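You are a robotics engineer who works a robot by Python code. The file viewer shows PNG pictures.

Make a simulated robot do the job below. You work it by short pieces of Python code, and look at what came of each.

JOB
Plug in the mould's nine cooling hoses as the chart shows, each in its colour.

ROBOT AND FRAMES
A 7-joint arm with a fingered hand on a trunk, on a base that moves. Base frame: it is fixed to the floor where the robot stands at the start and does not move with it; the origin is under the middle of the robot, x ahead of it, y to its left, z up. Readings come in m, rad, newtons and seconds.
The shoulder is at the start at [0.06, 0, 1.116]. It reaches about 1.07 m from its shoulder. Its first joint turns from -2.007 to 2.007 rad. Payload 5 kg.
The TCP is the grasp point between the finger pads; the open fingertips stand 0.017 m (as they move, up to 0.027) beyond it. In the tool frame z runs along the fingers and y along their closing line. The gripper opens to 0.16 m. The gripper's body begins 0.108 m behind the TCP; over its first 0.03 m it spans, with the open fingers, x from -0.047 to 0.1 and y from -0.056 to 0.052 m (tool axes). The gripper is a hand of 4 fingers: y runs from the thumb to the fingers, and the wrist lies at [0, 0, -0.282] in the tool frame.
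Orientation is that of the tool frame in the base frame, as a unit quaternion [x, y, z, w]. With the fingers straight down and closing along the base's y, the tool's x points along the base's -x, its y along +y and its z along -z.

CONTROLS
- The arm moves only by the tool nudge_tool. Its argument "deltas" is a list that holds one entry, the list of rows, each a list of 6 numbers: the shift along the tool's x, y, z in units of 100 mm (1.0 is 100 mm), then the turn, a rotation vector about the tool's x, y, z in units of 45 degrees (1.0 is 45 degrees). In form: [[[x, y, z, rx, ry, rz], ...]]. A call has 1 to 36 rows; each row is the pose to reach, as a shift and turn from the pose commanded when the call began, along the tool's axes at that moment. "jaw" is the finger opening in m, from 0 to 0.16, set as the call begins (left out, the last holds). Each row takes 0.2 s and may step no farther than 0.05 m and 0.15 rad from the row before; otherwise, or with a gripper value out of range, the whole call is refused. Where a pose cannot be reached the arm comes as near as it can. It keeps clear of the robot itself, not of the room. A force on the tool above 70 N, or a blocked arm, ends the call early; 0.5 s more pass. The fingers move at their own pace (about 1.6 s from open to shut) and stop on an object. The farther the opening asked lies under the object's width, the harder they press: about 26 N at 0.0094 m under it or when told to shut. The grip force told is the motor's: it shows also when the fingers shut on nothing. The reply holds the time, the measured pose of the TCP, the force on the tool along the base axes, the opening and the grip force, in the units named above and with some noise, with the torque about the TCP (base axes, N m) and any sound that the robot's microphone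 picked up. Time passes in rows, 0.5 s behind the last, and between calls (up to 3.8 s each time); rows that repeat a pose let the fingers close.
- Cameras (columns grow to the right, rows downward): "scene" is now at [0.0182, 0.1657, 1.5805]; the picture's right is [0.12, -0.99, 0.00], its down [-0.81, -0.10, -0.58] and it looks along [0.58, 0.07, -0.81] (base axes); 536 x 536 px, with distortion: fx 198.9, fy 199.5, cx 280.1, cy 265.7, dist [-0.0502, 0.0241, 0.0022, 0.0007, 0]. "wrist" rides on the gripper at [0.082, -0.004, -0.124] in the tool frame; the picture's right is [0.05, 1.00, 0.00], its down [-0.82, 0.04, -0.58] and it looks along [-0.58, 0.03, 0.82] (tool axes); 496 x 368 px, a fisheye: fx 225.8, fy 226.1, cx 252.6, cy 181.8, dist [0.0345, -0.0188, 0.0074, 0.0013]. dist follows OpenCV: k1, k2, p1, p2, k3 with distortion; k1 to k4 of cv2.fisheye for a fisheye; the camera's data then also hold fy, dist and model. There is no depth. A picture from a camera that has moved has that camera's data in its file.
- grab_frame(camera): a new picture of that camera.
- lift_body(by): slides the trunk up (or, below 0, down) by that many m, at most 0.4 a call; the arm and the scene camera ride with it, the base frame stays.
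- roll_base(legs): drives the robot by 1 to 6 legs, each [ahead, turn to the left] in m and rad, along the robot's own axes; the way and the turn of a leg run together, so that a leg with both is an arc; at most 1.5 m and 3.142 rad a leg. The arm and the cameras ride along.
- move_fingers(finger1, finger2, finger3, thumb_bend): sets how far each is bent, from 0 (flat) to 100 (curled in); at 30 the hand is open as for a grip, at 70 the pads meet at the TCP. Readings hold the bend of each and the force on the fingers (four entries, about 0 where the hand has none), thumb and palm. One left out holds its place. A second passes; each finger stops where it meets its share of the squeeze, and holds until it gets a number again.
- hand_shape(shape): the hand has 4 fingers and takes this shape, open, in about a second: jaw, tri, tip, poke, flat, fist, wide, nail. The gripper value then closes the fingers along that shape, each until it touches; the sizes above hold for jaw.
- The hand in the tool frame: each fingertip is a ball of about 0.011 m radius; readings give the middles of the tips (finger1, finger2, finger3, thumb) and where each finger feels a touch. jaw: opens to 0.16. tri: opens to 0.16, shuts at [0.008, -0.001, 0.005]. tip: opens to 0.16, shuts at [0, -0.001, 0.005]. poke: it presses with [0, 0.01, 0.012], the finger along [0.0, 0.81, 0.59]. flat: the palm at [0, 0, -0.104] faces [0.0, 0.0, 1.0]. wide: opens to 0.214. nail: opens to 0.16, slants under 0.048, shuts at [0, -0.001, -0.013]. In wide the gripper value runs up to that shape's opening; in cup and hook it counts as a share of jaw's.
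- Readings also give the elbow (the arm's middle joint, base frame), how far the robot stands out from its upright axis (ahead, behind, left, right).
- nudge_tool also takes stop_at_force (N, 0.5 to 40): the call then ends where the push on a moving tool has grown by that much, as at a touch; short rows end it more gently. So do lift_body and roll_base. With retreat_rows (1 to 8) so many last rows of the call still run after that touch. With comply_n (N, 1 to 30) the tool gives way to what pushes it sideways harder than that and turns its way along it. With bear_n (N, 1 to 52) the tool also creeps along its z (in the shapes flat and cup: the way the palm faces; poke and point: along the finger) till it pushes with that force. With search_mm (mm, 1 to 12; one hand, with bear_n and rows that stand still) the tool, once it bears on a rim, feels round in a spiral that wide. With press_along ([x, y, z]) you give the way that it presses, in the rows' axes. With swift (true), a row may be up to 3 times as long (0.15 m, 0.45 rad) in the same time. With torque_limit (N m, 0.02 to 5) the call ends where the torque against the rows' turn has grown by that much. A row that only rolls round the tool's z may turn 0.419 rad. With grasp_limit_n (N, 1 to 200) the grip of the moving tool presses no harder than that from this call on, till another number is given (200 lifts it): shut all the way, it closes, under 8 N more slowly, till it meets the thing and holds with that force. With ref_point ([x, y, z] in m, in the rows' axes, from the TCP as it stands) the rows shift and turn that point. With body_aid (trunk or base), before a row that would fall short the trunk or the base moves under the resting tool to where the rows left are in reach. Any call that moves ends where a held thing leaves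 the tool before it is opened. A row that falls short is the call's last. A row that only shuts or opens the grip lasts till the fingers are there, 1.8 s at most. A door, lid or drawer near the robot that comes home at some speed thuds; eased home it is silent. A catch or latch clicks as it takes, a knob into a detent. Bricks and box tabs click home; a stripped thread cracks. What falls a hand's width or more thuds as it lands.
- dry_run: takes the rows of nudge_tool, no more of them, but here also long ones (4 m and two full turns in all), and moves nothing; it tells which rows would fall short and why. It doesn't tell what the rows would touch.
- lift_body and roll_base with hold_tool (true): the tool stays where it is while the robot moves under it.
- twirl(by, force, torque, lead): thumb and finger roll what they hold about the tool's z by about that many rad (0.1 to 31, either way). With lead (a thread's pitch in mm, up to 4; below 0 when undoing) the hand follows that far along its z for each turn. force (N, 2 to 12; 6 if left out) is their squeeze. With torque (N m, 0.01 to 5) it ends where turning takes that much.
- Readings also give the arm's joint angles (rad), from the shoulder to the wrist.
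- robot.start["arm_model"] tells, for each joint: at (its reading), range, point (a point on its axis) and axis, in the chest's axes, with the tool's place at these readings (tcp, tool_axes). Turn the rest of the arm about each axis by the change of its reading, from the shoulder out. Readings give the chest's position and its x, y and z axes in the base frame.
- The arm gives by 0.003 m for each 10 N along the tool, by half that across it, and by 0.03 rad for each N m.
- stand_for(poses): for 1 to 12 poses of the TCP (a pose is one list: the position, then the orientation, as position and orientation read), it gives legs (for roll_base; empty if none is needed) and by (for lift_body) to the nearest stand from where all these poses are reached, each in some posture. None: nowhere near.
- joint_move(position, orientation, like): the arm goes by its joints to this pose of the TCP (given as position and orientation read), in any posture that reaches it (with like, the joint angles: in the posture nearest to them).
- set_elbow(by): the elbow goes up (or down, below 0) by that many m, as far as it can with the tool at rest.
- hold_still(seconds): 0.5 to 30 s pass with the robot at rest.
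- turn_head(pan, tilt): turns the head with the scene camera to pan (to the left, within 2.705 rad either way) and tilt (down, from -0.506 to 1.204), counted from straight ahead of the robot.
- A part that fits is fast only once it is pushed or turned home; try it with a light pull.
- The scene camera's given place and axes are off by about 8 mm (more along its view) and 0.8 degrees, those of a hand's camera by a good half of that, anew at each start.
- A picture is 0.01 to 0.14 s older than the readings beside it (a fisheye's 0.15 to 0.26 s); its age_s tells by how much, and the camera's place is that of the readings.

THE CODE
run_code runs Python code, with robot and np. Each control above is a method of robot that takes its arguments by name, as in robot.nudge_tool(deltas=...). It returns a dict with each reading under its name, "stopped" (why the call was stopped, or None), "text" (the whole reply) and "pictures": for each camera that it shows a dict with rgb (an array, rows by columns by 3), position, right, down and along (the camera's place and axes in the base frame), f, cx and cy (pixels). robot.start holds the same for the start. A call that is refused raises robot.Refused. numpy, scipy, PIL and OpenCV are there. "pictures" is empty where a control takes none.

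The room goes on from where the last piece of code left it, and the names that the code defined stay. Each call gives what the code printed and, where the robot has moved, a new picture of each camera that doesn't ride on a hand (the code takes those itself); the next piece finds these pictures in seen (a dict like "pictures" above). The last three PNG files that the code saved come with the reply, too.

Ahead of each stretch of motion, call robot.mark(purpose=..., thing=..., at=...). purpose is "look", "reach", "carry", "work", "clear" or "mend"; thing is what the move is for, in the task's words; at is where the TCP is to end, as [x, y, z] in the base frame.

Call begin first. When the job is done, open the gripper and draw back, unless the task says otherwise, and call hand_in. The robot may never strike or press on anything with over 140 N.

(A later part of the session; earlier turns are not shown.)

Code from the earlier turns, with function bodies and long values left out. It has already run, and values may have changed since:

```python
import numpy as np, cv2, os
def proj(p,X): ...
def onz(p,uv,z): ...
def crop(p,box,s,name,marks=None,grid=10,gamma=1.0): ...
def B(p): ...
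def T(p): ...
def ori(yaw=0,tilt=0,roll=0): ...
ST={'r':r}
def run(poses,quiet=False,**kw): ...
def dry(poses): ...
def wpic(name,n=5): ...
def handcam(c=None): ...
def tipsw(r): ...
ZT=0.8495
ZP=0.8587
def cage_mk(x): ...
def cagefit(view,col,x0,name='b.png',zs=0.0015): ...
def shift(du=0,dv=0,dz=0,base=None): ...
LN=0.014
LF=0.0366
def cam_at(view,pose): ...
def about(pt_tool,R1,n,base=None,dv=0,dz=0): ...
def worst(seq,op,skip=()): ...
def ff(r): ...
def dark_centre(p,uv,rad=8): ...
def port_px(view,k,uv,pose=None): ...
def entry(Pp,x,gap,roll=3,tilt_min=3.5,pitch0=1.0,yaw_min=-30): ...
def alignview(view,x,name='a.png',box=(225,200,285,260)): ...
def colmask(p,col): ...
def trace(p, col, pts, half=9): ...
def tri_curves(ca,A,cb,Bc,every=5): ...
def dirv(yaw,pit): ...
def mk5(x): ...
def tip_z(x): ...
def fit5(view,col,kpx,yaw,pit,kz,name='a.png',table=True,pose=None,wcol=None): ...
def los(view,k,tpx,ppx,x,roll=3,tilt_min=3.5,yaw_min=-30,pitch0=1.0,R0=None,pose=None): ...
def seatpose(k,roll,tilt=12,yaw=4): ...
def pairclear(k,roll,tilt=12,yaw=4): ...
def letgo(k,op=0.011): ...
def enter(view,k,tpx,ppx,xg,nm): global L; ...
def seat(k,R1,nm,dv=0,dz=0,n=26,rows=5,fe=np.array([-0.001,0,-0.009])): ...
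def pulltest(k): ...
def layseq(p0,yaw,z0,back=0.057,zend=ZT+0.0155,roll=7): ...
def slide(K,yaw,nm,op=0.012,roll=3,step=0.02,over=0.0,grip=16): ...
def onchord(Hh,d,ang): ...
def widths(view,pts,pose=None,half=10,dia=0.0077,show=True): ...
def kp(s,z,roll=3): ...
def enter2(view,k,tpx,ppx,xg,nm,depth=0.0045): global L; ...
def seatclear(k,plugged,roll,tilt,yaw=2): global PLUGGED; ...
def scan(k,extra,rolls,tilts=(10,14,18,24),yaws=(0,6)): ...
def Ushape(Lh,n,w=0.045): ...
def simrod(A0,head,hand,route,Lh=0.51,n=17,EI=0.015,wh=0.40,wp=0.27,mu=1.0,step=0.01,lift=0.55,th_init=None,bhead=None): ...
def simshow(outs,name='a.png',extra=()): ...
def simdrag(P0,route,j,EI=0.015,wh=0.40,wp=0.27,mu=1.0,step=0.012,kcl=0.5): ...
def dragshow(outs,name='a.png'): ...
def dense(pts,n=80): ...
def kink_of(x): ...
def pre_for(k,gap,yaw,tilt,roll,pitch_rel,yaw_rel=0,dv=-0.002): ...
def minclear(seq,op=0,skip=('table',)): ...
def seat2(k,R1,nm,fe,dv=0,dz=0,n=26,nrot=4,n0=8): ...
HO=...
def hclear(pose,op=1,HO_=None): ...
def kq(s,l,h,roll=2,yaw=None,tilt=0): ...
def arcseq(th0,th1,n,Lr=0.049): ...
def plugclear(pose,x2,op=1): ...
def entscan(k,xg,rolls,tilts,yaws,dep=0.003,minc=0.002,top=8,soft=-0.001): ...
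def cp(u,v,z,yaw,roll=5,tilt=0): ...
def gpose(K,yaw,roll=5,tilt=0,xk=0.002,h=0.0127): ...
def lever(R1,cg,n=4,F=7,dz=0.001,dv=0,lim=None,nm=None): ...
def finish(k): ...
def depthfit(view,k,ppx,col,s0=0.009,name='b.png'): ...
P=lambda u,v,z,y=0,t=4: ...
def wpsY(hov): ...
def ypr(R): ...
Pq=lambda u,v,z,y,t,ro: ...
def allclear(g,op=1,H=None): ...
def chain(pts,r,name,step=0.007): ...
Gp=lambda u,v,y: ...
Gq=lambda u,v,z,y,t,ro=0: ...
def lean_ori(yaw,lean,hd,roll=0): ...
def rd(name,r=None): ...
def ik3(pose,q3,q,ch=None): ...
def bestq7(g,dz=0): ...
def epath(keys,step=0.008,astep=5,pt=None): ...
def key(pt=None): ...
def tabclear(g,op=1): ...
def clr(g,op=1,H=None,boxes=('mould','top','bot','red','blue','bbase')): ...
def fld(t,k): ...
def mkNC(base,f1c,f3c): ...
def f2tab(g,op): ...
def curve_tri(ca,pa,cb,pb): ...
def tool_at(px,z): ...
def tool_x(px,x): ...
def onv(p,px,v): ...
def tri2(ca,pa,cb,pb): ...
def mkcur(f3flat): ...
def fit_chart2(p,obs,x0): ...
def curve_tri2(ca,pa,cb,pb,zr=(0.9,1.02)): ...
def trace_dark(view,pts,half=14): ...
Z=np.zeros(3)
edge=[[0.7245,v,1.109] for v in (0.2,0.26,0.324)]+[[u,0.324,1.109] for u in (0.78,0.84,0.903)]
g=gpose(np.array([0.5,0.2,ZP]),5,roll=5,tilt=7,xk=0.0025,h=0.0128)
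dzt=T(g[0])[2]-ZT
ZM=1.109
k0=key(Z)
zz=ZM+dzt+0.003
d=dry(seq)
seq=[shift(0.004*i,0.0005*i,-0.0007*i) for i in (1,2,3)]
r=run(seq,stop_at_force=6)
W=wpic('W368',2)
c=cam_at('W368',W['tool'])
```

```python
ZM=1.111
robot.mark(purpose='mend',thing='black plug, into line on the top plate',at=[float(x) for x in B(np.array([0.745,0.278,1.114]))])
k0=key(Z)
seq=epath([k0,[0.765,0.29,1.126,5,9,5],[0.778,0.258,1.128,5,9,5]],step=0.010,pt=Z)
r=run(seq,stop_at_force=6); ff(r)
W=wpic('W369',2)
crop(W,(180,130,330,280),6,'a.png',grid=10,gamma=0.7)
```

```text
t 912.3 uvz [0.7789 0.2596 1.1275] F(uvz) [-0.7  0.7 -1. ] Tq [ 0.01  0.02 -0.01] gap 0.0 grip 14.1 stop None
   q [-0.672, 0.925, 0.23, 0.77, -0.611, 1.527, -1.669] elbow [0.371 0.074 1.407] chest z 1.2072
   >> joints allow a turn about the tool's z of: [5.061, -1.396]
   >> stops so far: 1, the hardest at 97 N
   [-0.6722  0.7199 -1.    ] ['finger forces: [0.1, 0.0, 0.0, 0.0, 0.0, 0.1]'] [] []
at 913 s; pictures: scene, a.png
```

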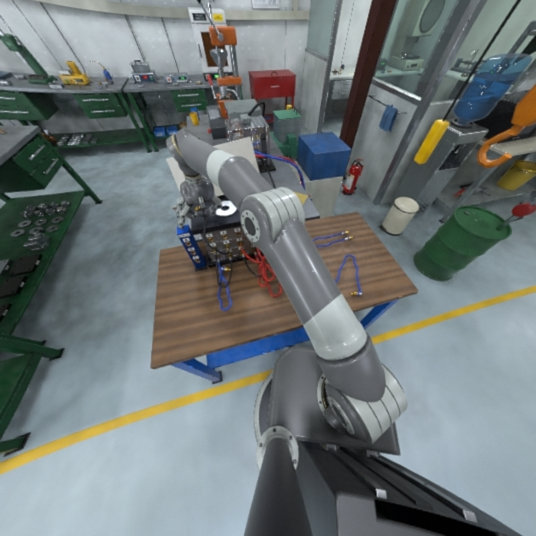

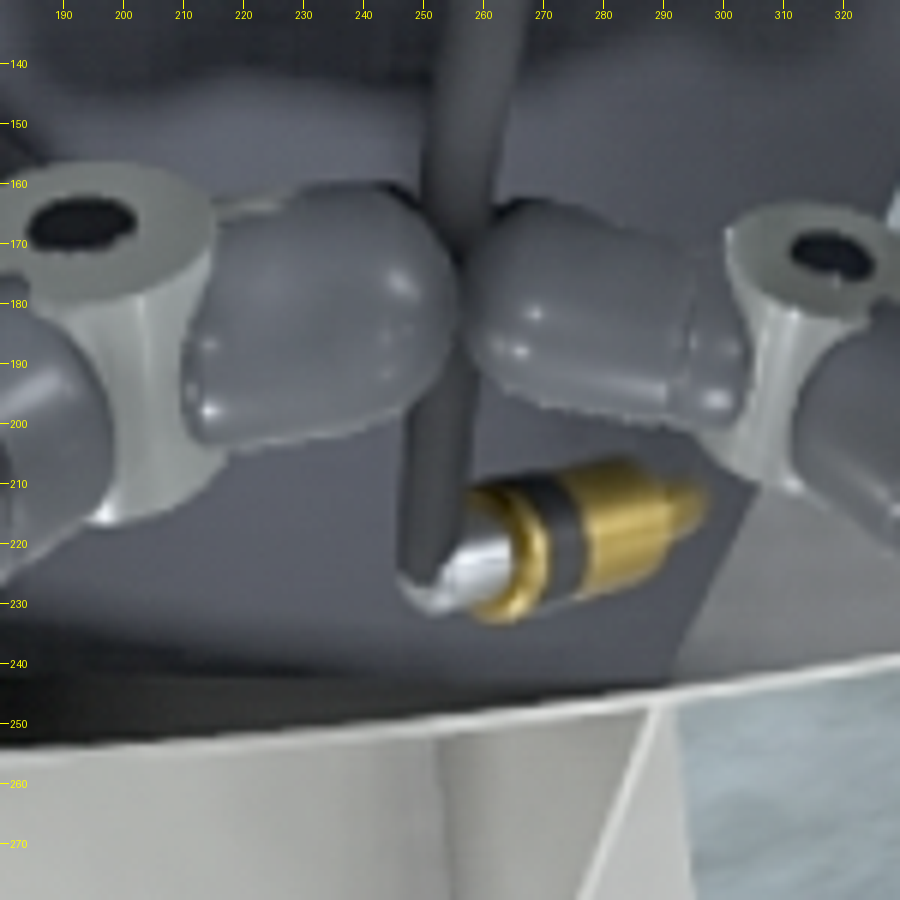

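```python
k0=key(Z)
seq=epath([k0,[0.768,0.260,1.117,5,8,5],[0.745,0.262,1.115,6,7,5],[0.737,0.282,1.115,7,7,5]],step=0.008,pt=Z)
r=run(seq,stop_at_force=7); ff(r)
W=wpic('W370',2)
crop(W,(180,130,330,280),6,'a.png',grid=10,gamma=0.7)
```

```text
t 915.7 uvz [0.7372 0.2827 1.1143] F(uvz) [-1.9  0.2 -1.5] Tq [0.01 0.02 0.02] gap 0.0 grip 14.2 stop None
   q [-0.686, 0.855, 0.258, 0.934, -0.583, 1.461, -1.625] elbow [0.358 0.075 1.432] chest z 1.2072
   >> joints allow a turn about the tool's z of: [5.76, -1.396]
   >> stops so far: 1, the hardest at 97 N
   [-1.8913  0.151  -1.5   ] ['finger forces: [0.0, 0.1, 0.1, 0.0, 0.0, 0.0]'] [] []
at 916 s; pictures: scene, a.png
```

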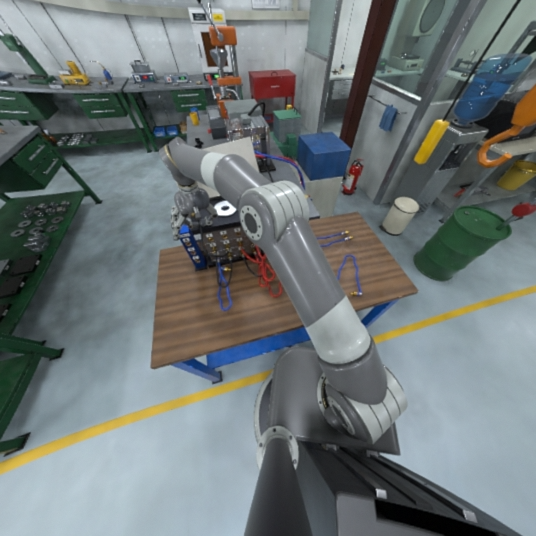

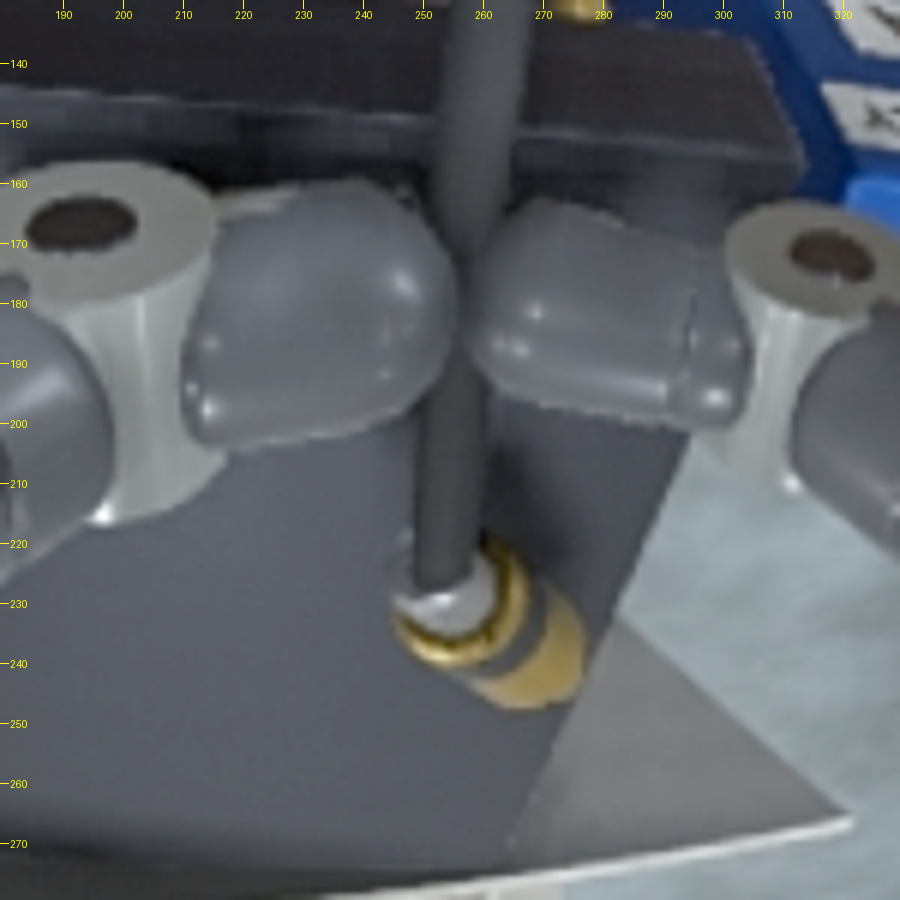

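```python
robot.mark(purpose='mend',thing='let the black hose draw its plug into the pinch',at=[float(x) for x in B(np.array([0.733,0.284,1.111]))])
R=ori(7,9,5)
seq=[(B(np.array(p)),R) for p in ([0.735,0.284,1.1135],[0.7335,0.285,1.112],[0.733,0.285,1.111])]
r=run(seq,stop_at_force=5); ff(r)
g=ST['cmd']
r=run([g,g,g],jaw=0.0055); ff(r); print(r['fingertips'])
W=wpic('W371',2)
crop(W,(180,120,330,270),6,'a.png',grid=10,gamma=0.7)
```

```text
t 916.8 uvz [0.7321 0.2856 1.1131] F(uvz) [-0.1 -1.3  1.7] Tq [-0.04  0.01  0.  ] gap 0.0 grip 13.6 stop None
   q [-0.684, 0.815, 0.262, 1.018, -0.564, 1.365, -1.562] elbow [0.348 0.073 1.447] chest z 1.2072
   >> touch: [-, -, -, [0.0074, -0.0145, -0.0017]]
   >> joints allow a turn about the tool's z of: [5.76, -1.571]
   >> stops so far: 1, the hardest at 97 N
   [-0.1007 -1.2609  1.7   ] ['finger forces: [0.1, 0.1, 0.1, 0.1, 3.5, 0.0]'] ['touch: [-, -, -, [0.0074, -0.0145, -0.0017]]'] []
t 918.3 uvz [0.7323 0.2863 1.1123] F(uvz) [-0.5  0.1  2. ] Tq [-0.01 -0.01  0.01] gap 0.0066 grip 2.6 stop None
   q [-0.684, 0.815, 0.264, 1.019, -0.564, 1.365, -1.56] elbow [0.348 0.073 1.447] chest z 1.2072
   >> touch: [-, [-0.0042, 0.0059, -0.0086], -, [0.0031, -0.0122, -0.0058]]
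   >> joints allow a turn about the tool's z of: [5.76, -1.571]
   >> stops so far: 1, the hardest at 97 N
   [-1.6794 -0.3735  1.6   ] ['finger forces: [0.0, 1.8, 0.0, 0.0, 1.9, 0.0]'] ['touch: [-, [-0.0042, 0.0059, -0.0086], -, [0.0031, -0.0122, -0.0058]]'] []
[[0.0294, 0.1222, -0.0123], [0.0003, 0.0124, -0.0123], [-0.0296, 0.1218, -0.0112], [-0.0004, -0.0149, -0.0143]]
at 918 s; pictures: scene, a.png
```

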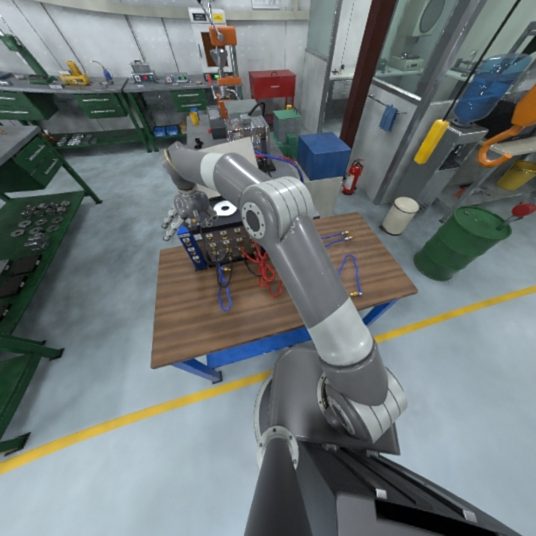

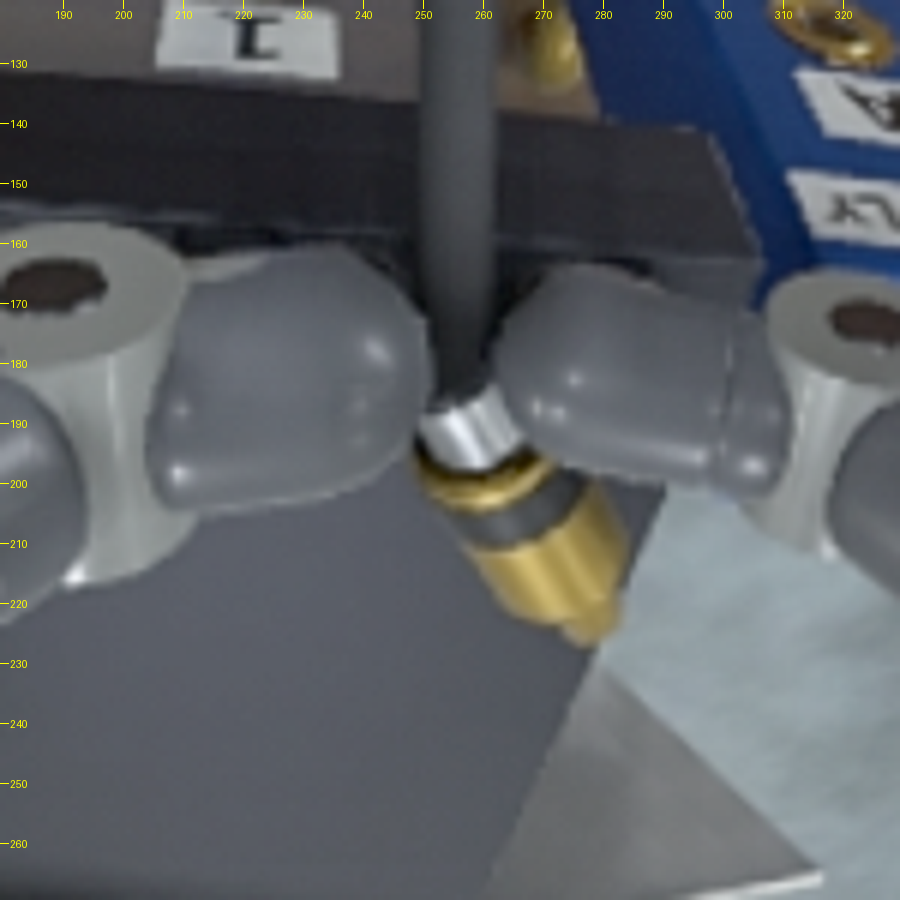

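```python
print(tool_at((256,186),-0.007), tool_at((279,224),-0.0015))
c=cam_at('W371',W['tool']); Kk=T(onz(c,np.array([256,186.]),ZM+0.009)); Nn=T(onz(c,np.array([279,224.]),ZM+0.009)); print(Kk,Nn,np.degrees(np.arctan2(*(Nn-Kk)[1::-1])),np.linalg.norm(Nn-Kk))
pk=np.array([-0.006,-0.0014,-0.007])
seq=about(pk,ori(17,9,5),3,dv=0.004)
print(clr(seq[-1],1)[0])
r=run(seq,stop_at_force=6); ff(r)
g=ST['cmd']; h=np.radians(18)
r=run([g,shift(0.002*np.cos(h),0.002*np.sin(h),0),shift(0.004*np.cos(h),0.004*np.sin(h),0)],jaw=0.0095); ff(r); print(r['fingertips'])
W=wpic('W372',2)
crop(W,(200,130,310,240),8,'a.png',grid=10,gamma=0.7,marks=proj(handcam(),np.array([[0.0025,-0.0014,-0.008]])))
```

```text
[-0.0075  0.0014 -0.007 ] [-0.0481  0.0217 -0.0015]
[0.739  0.2879 1.12  ] [0.781  0.3142 1.12  ] 32.08855466509195 0.04960636302432352
[('top', (0.0019, 'th0')), ('mould', (0.0259, 'th0'))]
t 919.4 uvz [0.7329 0.2874 1.1129] F(uvz) [-0.2 -1.7  1.7] Tq [-0.03  0.   -0.03] gap 0.0061 grip 2.5 stop None
   q [-0.66, 0.831, 0.305, 1.0, -0.576, 1.384, -1.745] elbow [0.352 0.066 1.442] chest z 1.2072
   >> touch: [-, [-0.0027, 0.005, -0.0096], -, [0.0039, -0.0116, -0.0059]]
   >> joints allow a turn about the tool's z of: [5.934, -1.396]
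   >> stops so far: 1, the hardest at 97 N
   [-0.1649 -1.6682  1.7   ] ['finger forces: [0.0, 1.5, 0.0, 0.0, 2.6, 0.0]'] ['touch: [-, [-0.0027, 0.005, -0.0096], -, [0.0039, -0.0116, -0.0059]]'] []
t 920.5 uvz [0.7358 0.289  1.1116] F(uvz) [-2.3  0.3  3.4] Tq [-0.02 -0.   -0.01] gap 0.01 grip 0.1 stop None
   q [-0.665, 0.843, 0.302, 0.976, -0.581, 1.398, -1.751] elbow [0.355 0.07  1.434] chest z 1.2072
   >> touch: [-, [-0.0078, 0.0101, -0.0091], -, [0.0063, -0.0171, -0.004]]
   >> joints allow a turn about the tool's z of: [5.585, -1.396]
   >> stops so far: 1, the hardest at 97 N
   [-2.2595  0.3073  3.4   ] ['finger forces: [0.0, 0.4, 0.0, 0.0, 3.1, 0.0]'] ['touch: [-, [-0.0078, 0.0101, -0.0091], -, [0.0063, -0.0171, -0.004]]'] []
[[0.0304, 0.1224, -0.0119], [-0.0007, 0.0159, -0.0113], [-0.0304, 0.122, -0.013], [-0.0002, -0.0165, -0.0153]]
at 921 s; pictures: scene, a.png
```

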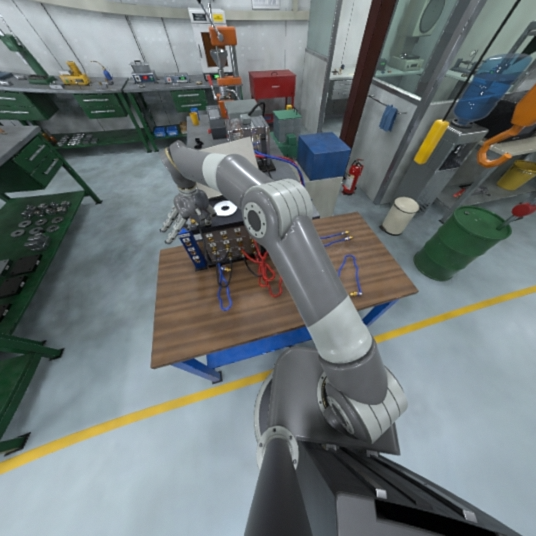

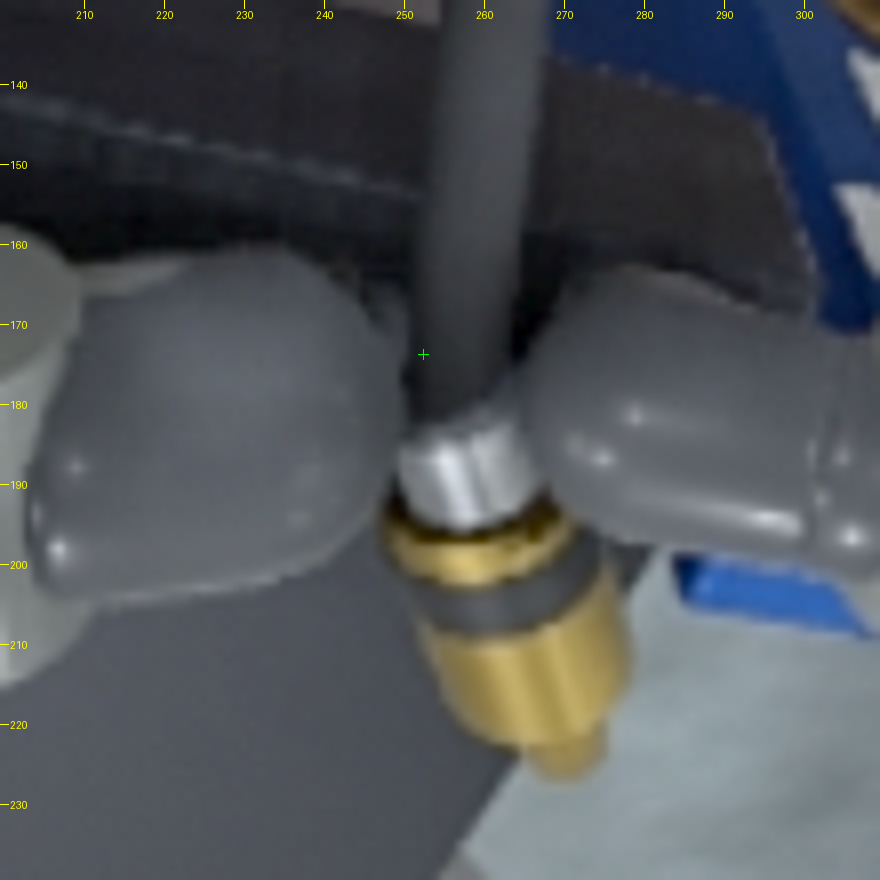

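```python
g=shift(0.0003,0.0012,0.0003)
r=run([g,g,g],jaw=0,grasp_limit_n=18); ff(r); print(r['finger_gap'],r['fingertips'])
W=wpic('W373',3)
crop(W,(200,130,310,240),8,'a.png',grid=10,gamma=0.7,marks=proj(handcam(),np.array([[0.0025,-0.0014,-0.008]])))
xg=cagefit('W373','x',[-0.001,-0.007,0.0335,7,5])
```

```text
t 921.6 uvz [0.7373 0.29   1.111 ] F(uvz) [-0.9 -1.1  2.4] Tq [-0.03  0.   -0.02] gap 0.0058 grip 18.4 stop None
   q [-0.667, 0.846, 0.302, 0.97, -0.583, 1.4, -1.752] elbow [0.357 0.07  1.436] chest z 1.2072
   >> touch: [-, [-0.0021, 0.0062, -0.0101], -, [-0.0011, -0.0067, -0.0092]]
   >> joints allow a turn about the tool's z of: [5.585, -1.396]
   >> stops so far: 1, the hardest at 97 N
   [-1.4953 -0.4516  2.4   ] ['finger forces: [0.1, 11.2, 0.0, 0.0, 13.4, 0.0]'] ['touch: [-, [-0.0021, 0.0062, -0.0101], -, [-0.0011, -0.0067, -0.0092]]'] []
0.0058 [[0.0303, 0.1109, -0.0035], [-0.0001, 0.0123, -0.0122], [-0.0303, 0.1093, -0.0022], [0.0001, -0.0143, -0.0148]]
cage: y 0.0001 z -0.0072 along 0.0407 pitch 12.2 yaw 14.0 cost 17
at 922 s; pictures: scene, a.png, b.png
```

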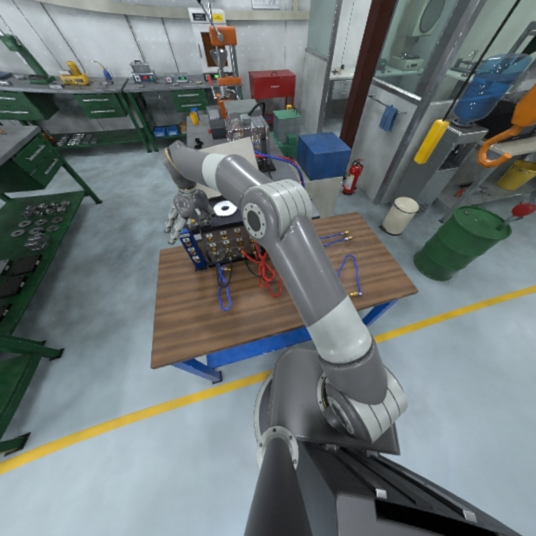

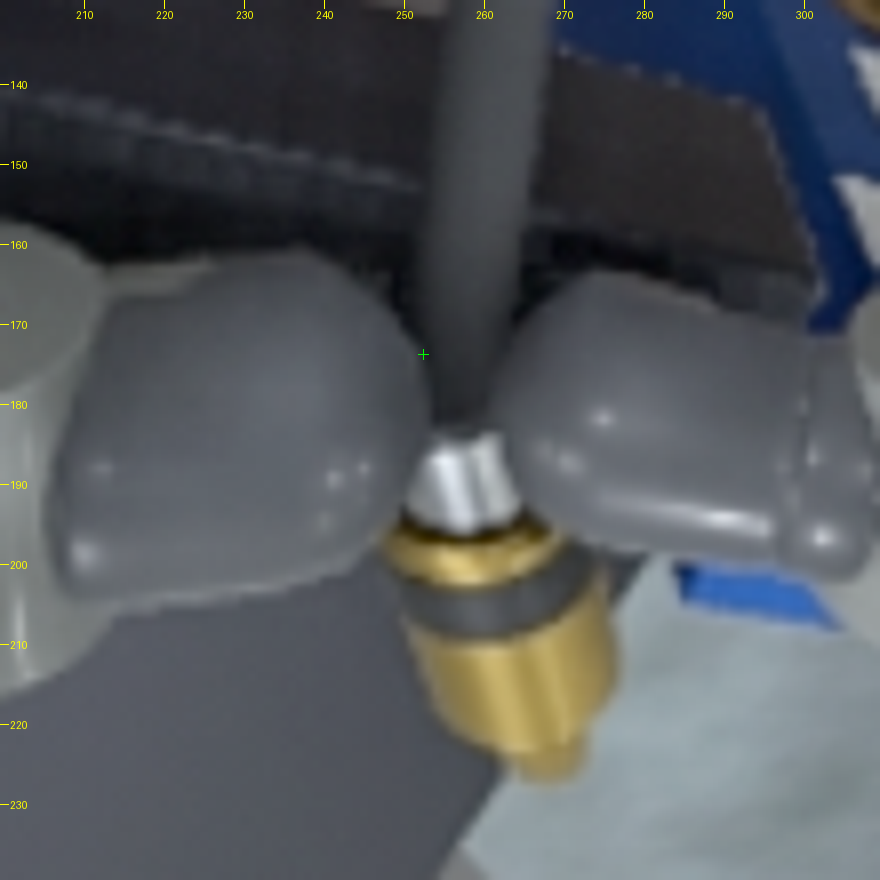

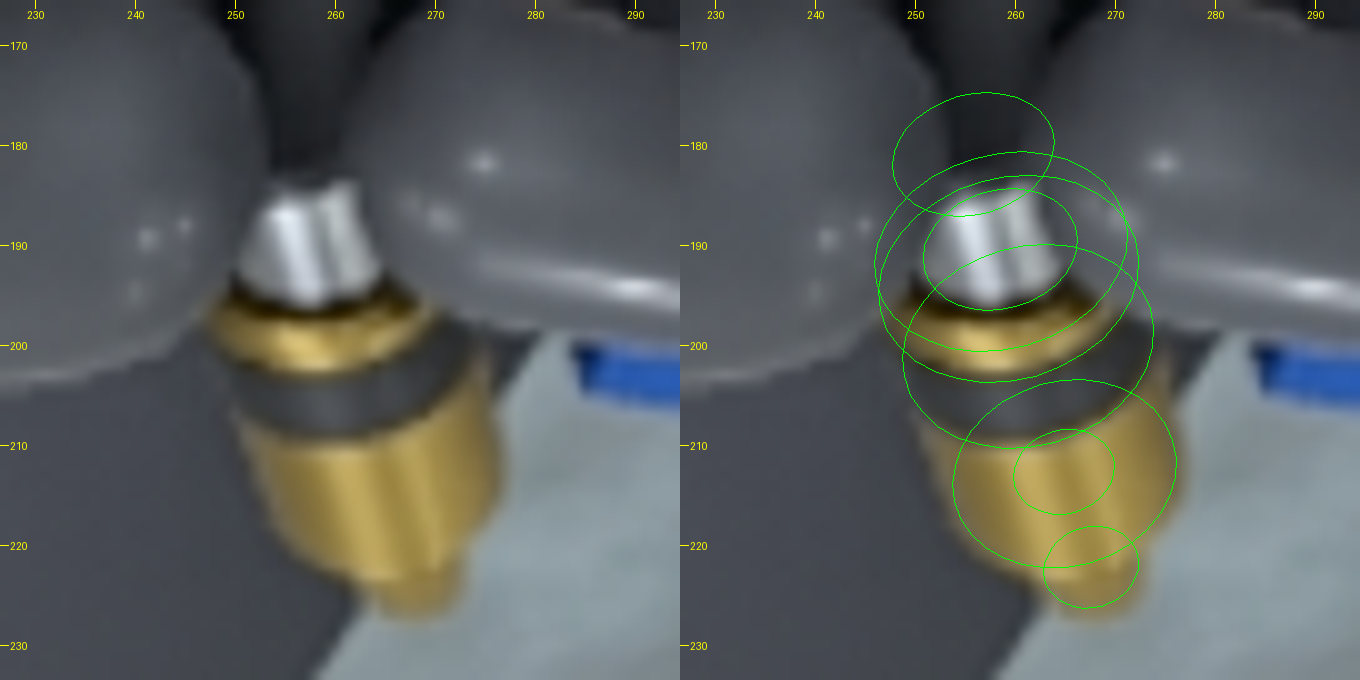

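```python
Hc=handcam()
for x_ in ([-0.001,-0.007,0.0335,7,0],[0,-0.008,0.0335,9,0]):
    c_,a_=cage_mk(x_); print(proj(Hc,np.array([c_+LN*a_,c_,c_-LF*a_])).round(1).tolist())
pk=np.array([-0.008,-0.0005,-0.008])
g=ST['cmd']; seq=[g]+about(pk,ori(28,9,4.5),3)
h=np.radians(29)
seq+=[shift(0.0015*i*np.cos(h),0.0015*i*np.sin(h),0,base=seq[3]) for i in (1,2)]
r=run(seq,jaw=0.0098); ff(r); print(r['fingertips'])
W=wpic('W374',2)
crop(W,(200,130,310,240),8,'a.png',grid=10,gamma=0.7,marks=proj(handcam(),np.array([[0.0025,-0.0014,-0.008]])))
```

```text
[[250.2, 222.3], [250.9, 210.8], [253.1, 172.5]]
[[251.5, 221.6], [252.3, 210.5], [254.7, 173.6]]
t 923.2 uvz [0.7397 0.2906 1.1124] F(uvz) [-1.3 -1.1  3.5] Tq [-0.05  0.   -0.03] gap 0.0107 grip 0.0 stop None
   q [-0.642, 0.874, 0.342, 0.929, -0.606, 1.442, -1.967] elbow [0.364 0.065 1.428] chest z 1.2072
   >> touch: [-, [-0.0054, 0.0087, -0.0101], -, [0.0046, -0.0169, -0.0038]]
   >> joints allow a turn about the tool's z of: [5.76, -1.047]
   >> stops so far: 1, the hardest at 97 N
   [-1.3225 -1.0682  3.5   ] ['finger forces: [0.0, 1.0, 0.0, 0.1, 3.7, 0.1]'] ['touch: [-, [-0.0054, 0.0087, -0.0101], -, [0.0046, -0.0169, -0.0038]]'] []
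[[0.0299, 0.1241, -0.0147], [0.0001, 0.0161, -0.0114], [-0.0294, 0.1228, -0.0145], [0.0003, -0.0179, -0.014]]
at 923 s; pictures: scene, a.png
```

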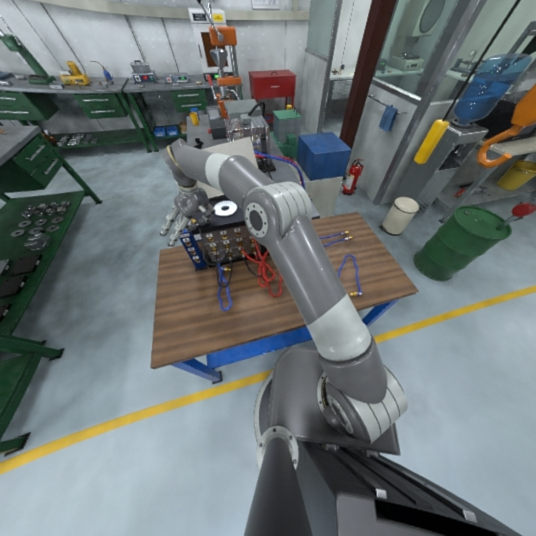

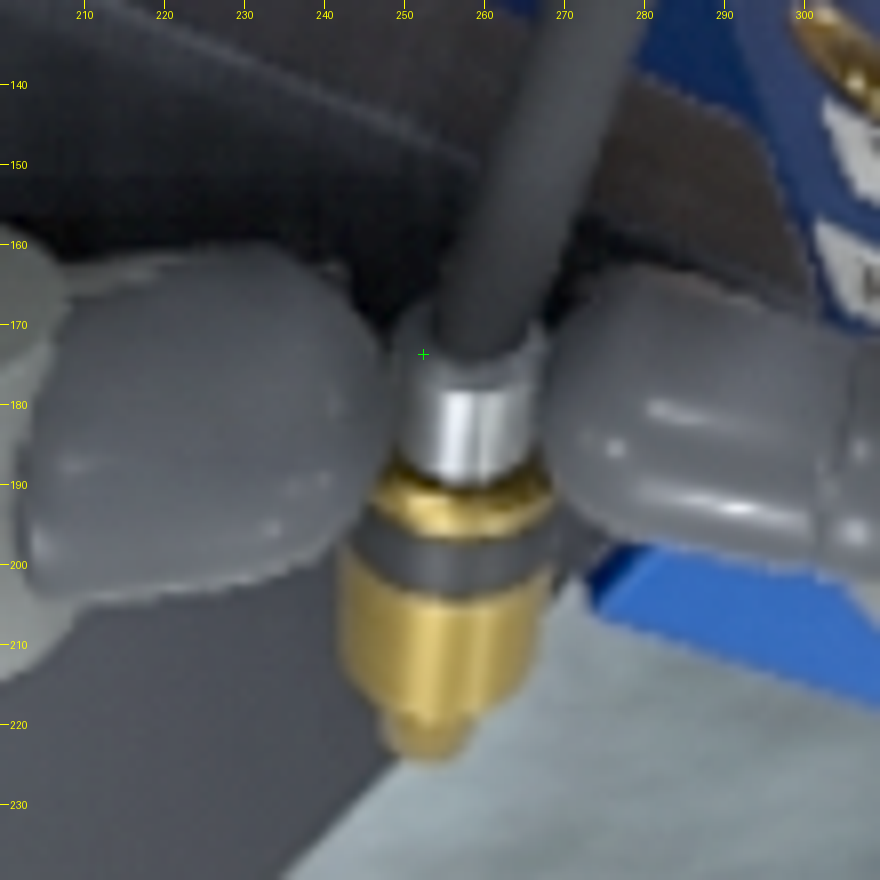

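```python
ST['cmd']=(ST['cmd'][0],ST['cmd'][1])
g=shift(-0.0012,0.0008,0.0003)
r=run([g,g,g],jaw=0,grasp_limit_n=18); ff(r); print(r['finger_gap'],r['fingertips'])
W=wpic('W375',3)
xg=cagefit('W375','x',[-0.001,-0.008,0.0335,9,0])
```

```text
t 924.3 uvz [0.7385 0.2916 1.1114] F(uvz) [-0.6 -0.3  0.7] Tq [-0.   -0.03 -0.02] gap 0.0076 grip 7.9 stop None
   q [-0.644, 0.871, 0.342, 0.934, -0.604, 1.438, -1.963] elbow [0.362 0.065 1.43 ] chest z 1.2072
   >> touch: [-, [-0.004, 0.0059, -0.0076], -, [-0.0018, -0.0082, -0.01]]
   >> joints allow a turn about the tool's z of: [5.76, -1.047]
   >> stops so far: 1, the hardest at 97 N
   [-0.2371  0.2093  0.4   ] ['finger forces: [0.0, 7.2, 0.1, 0.0, 6.9, 0.0]'] ['touch: [-, [-0.004, 0.0059, -0.0076], -, [-0.0018, -0.0082, -0.01]]'] []
0.0076 [[0.0302, 0.1058, -0.0013], [0.0002, 0.0144, -0.012], [-0.0303, 0.1055, -0.0023], [-0.0003, -0.0157, -0.0151]]
cage: y 0.0008 z -0.0083 along 0.0343 pitch 9.8 yaw 1.2 cost 20
at 924 s; pictures: scene, b.png
```

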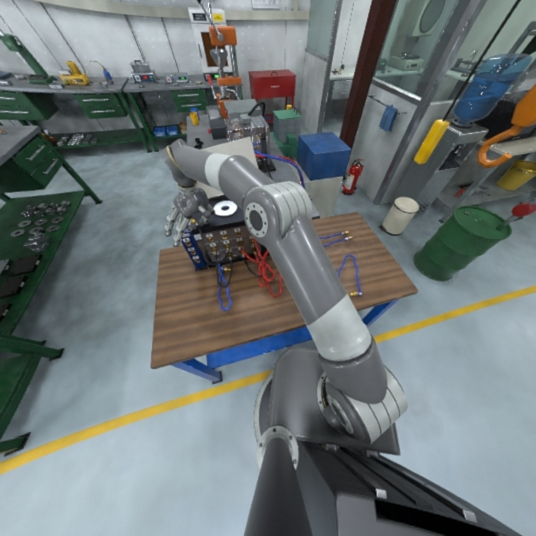

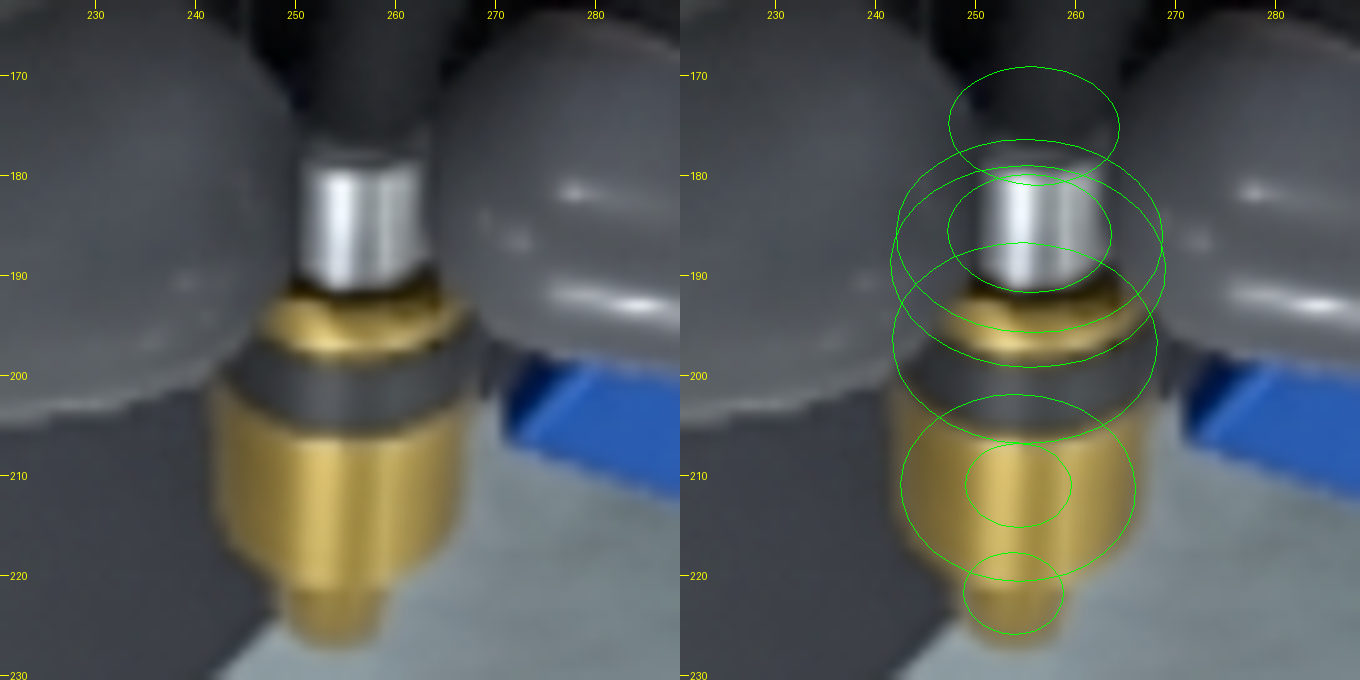

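```python
g=ST['cmd']
r=run([g,g,g],grasp_limit_n=18); ff(r); print(r['finger_gap'],r['fingertips'])
W=wpic('W376',3)
xg=cagefit('W376','x',[-0.001,-0.008,0.0335,9,0])
pre=pre_for('3',0.016,3,9,0,7,0); print(T(pre[0]))
k0=key(Z); tp=T(pre[0])
keys=[k0,[0.733,0.288,1.125,26,9,4.5],[0.69,0.26,1.125,16,9,3],[0.655,0.20,1.085,7,9,1],[0.655,0.152,1.04,3,9,0],[tp[0],tp[1],tp[2],3,9,0]]
seq=epath(keys,step=0.016,pt=Z); print(len(seq)); print(dry(seq)['text'][:30])
c_,a_=cage_mk(xg)
for s in seq[1::2]: print(T(s[0]).round(3),T(s[0]+s[1]@(c_+LN*a_)).round(3),clr(s,0,{'4':HO['4'],'105':HO['105']}))
```

```text
t 925.0 uvz [0.7385 0.2915 1.1114] F(uvz) [-0.8 -0.4  0.3] Tq [-0.03 -0.03  0.01] gap 0.0076 grip 8.1 stop None
   q [-0.644, 0.871, 0.342, 0.934, -0.604, 1.438, -1.963] elbow [0.362 0.065 1.43 ] chest z 1.2072
   >> touch: [-, [-0.0028, 0.0068, -0.0092], -, [-0.0024, -0.008, -0.0095]]
   >> joints allow a turn about the tool's z of: [5.76, -1.047]
   >> stops so far: 1, the hardest at 97 N
   [-1.8609 -1.0569  1.1   ] ['finger forces: [0.1, 6.7, 0.1, 0.0, 6.5, 0.1]'] ['touch: [-, [-0.0028, 0.0068, -0.0092], -, [-0.0024, -0.008, -0.0095]]'] []
0.0076 [[0.03, 0.1007, 0.0028], [0.0002, 0.0144, -0.012], [-0.0303, 0.0952, 0.0039], [-0.0003, -0.0157, -0.0151]]
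cage: y 0.0012 z -0.0082 along 0.0340 pitch 11.2 yaw 0.9 cost 21
[0.6667 0.1409 1.0249]
17
every row is in reach
fingerti
[0.729 0.285 1.124] [0.771 0.307 1.13 ] ([('top', (0.0156, 'th0')), ('blue', (0.0369, 'f30'))], {'4': (0.182, 'th2'), '105': (0.1516, 'th0')}, 0.2675)
[0.704 0.269 1.125] [0.748 0.286 1.131] ([('top', (0.0194, 'th1')), ('blue', (0.0442, 'f30'))], {'4': (0.1652, 'th1'), '105': (0.149, 'f20')}, 0.2673)
[0.684 0.25  1.118] [0.729 0.263 1.125] ([('top', (0.0284, 'th1')), ('blue', (0.0473, 'f30'))], {'4': (0.1451, 'th1'), '105': (0.1426, 'f20')}, 0.259)
[0.671 0.227 1.103] [0.716 0.238 1.11 ] ([('top', (0.0359, 'f30')), ('blue', (0.0467, 'f30'))], {'4': (0.1195, 'th1'), '105': (0.132, 'f20')}, 0.2425)
[0.658 0.205 1.088] [0.704 0.213 1.095] ([('top', (0.0404, 'f30')), ('blue', (0.0541, 'f30'))], {'4': (0.0971, 'th1'), '105': (0.1191, 'f30')}, 0.2262)
[0.655 0.183 1.069] [0.701 0.189 1.075] ([('top', (0.0402, 'f30')), ('mould', (0.05, 'f30'))], {'4': (0.07, 'th1'), '105': (0.0928, 'f30')}, 0.2059)
[0.655 0.161 1.048] [0.702 0.166 1.054] ([('top', (0.0383, 'f31')), ('mould', (0.0465, 'f30'))], {'4': (0.0413, 'th1'), '105': (0.0678, 'f30')}, 0.1842)
[0.664 0.143 1.028] [0.711 0.148 1.035] ([('plug4', (0.0261, 'th1')), ('top', (0.0305, 'f32'))], {'4': (0.0144, 'th1'), '105': (0.0478, 'f30')}, 0.1642)
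at 925 s; pictures: scene, b.png
```

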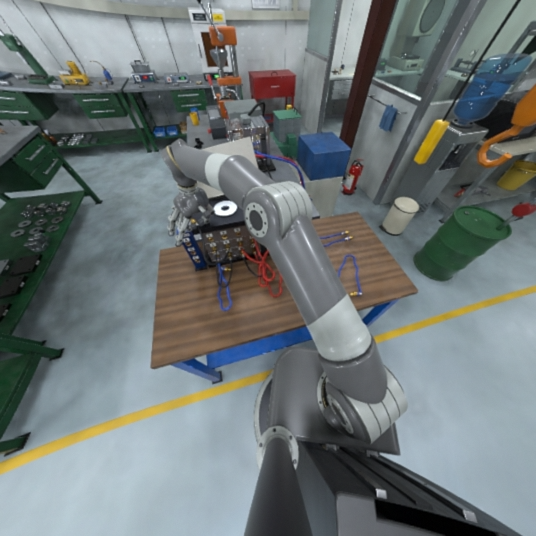

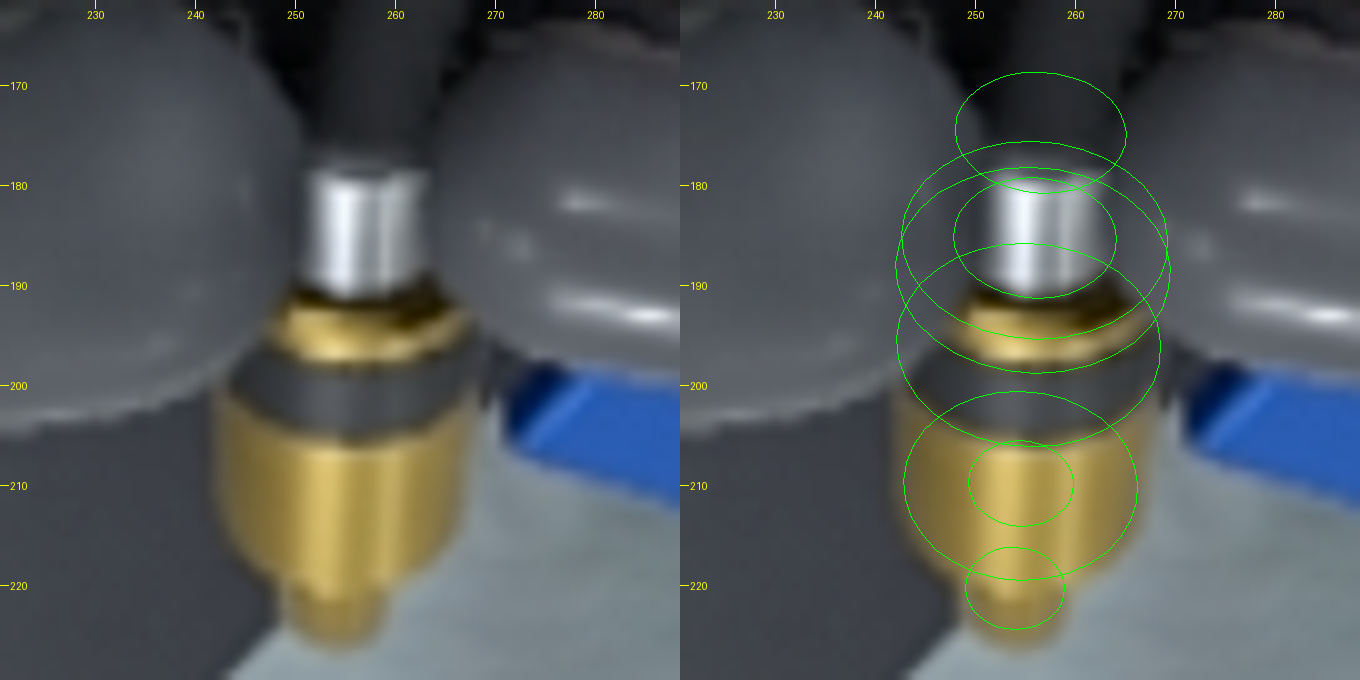

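```python
g=ST['cmd']
r=run([g,g,g],jaw=0,grasp_limit_n=19); ff(r); print(r['finger_gap'],r['fingertips'])
W=wpic('W377',3)
xg=cagefit('W377','x',[-0.001,-0.008,0.0335,9,0])
```

```text
t 925.7 uvz [0.7385 0.2915 1.1114] F(uvz) [-0.9 -0.5  0.5] Tq [ 0.01 -0.    0.02] gap 0.0076 grip 8.7 stop None
   q [-0.644, 0.871, 0.342, 0.934, -0.604, 1.438, -1.963] elbow [0.362 0.065 1.43 ] chest z 1.2072
   >> touch: [-, [-0.0032, 0.0072, -0.0092], -, [-0.0019, -0.0077, -0.0096]]
   >> joints allow a turn about the tool's z of: [5.76, -1.047]
   >> stops so far: 1, the hardest at 97 N
   [-0.2093 -0.2371  0.4   ] ['finger forces: [0.0, 6.8, 0.0, 0.0, 6.6, 0.0]'] ['touch: [-, [-0.0032, 0.0072, -0.0092], -, [-0.0019, -0.0077, -0.0096]]'] []
0.0076 [[0.03, 0.1007, 0.0028], [0.0002, 0.0144, -0.012], [-0.0303, 0.0952, 0.0039], [-0.0003, -0.0157, -0.0151]]
cage: y 0.0010 z -0.0083 along 0.0342 pitch 10.8 yaw 1.4 cost 21
at 926 s; pictures: scene, b.png
```

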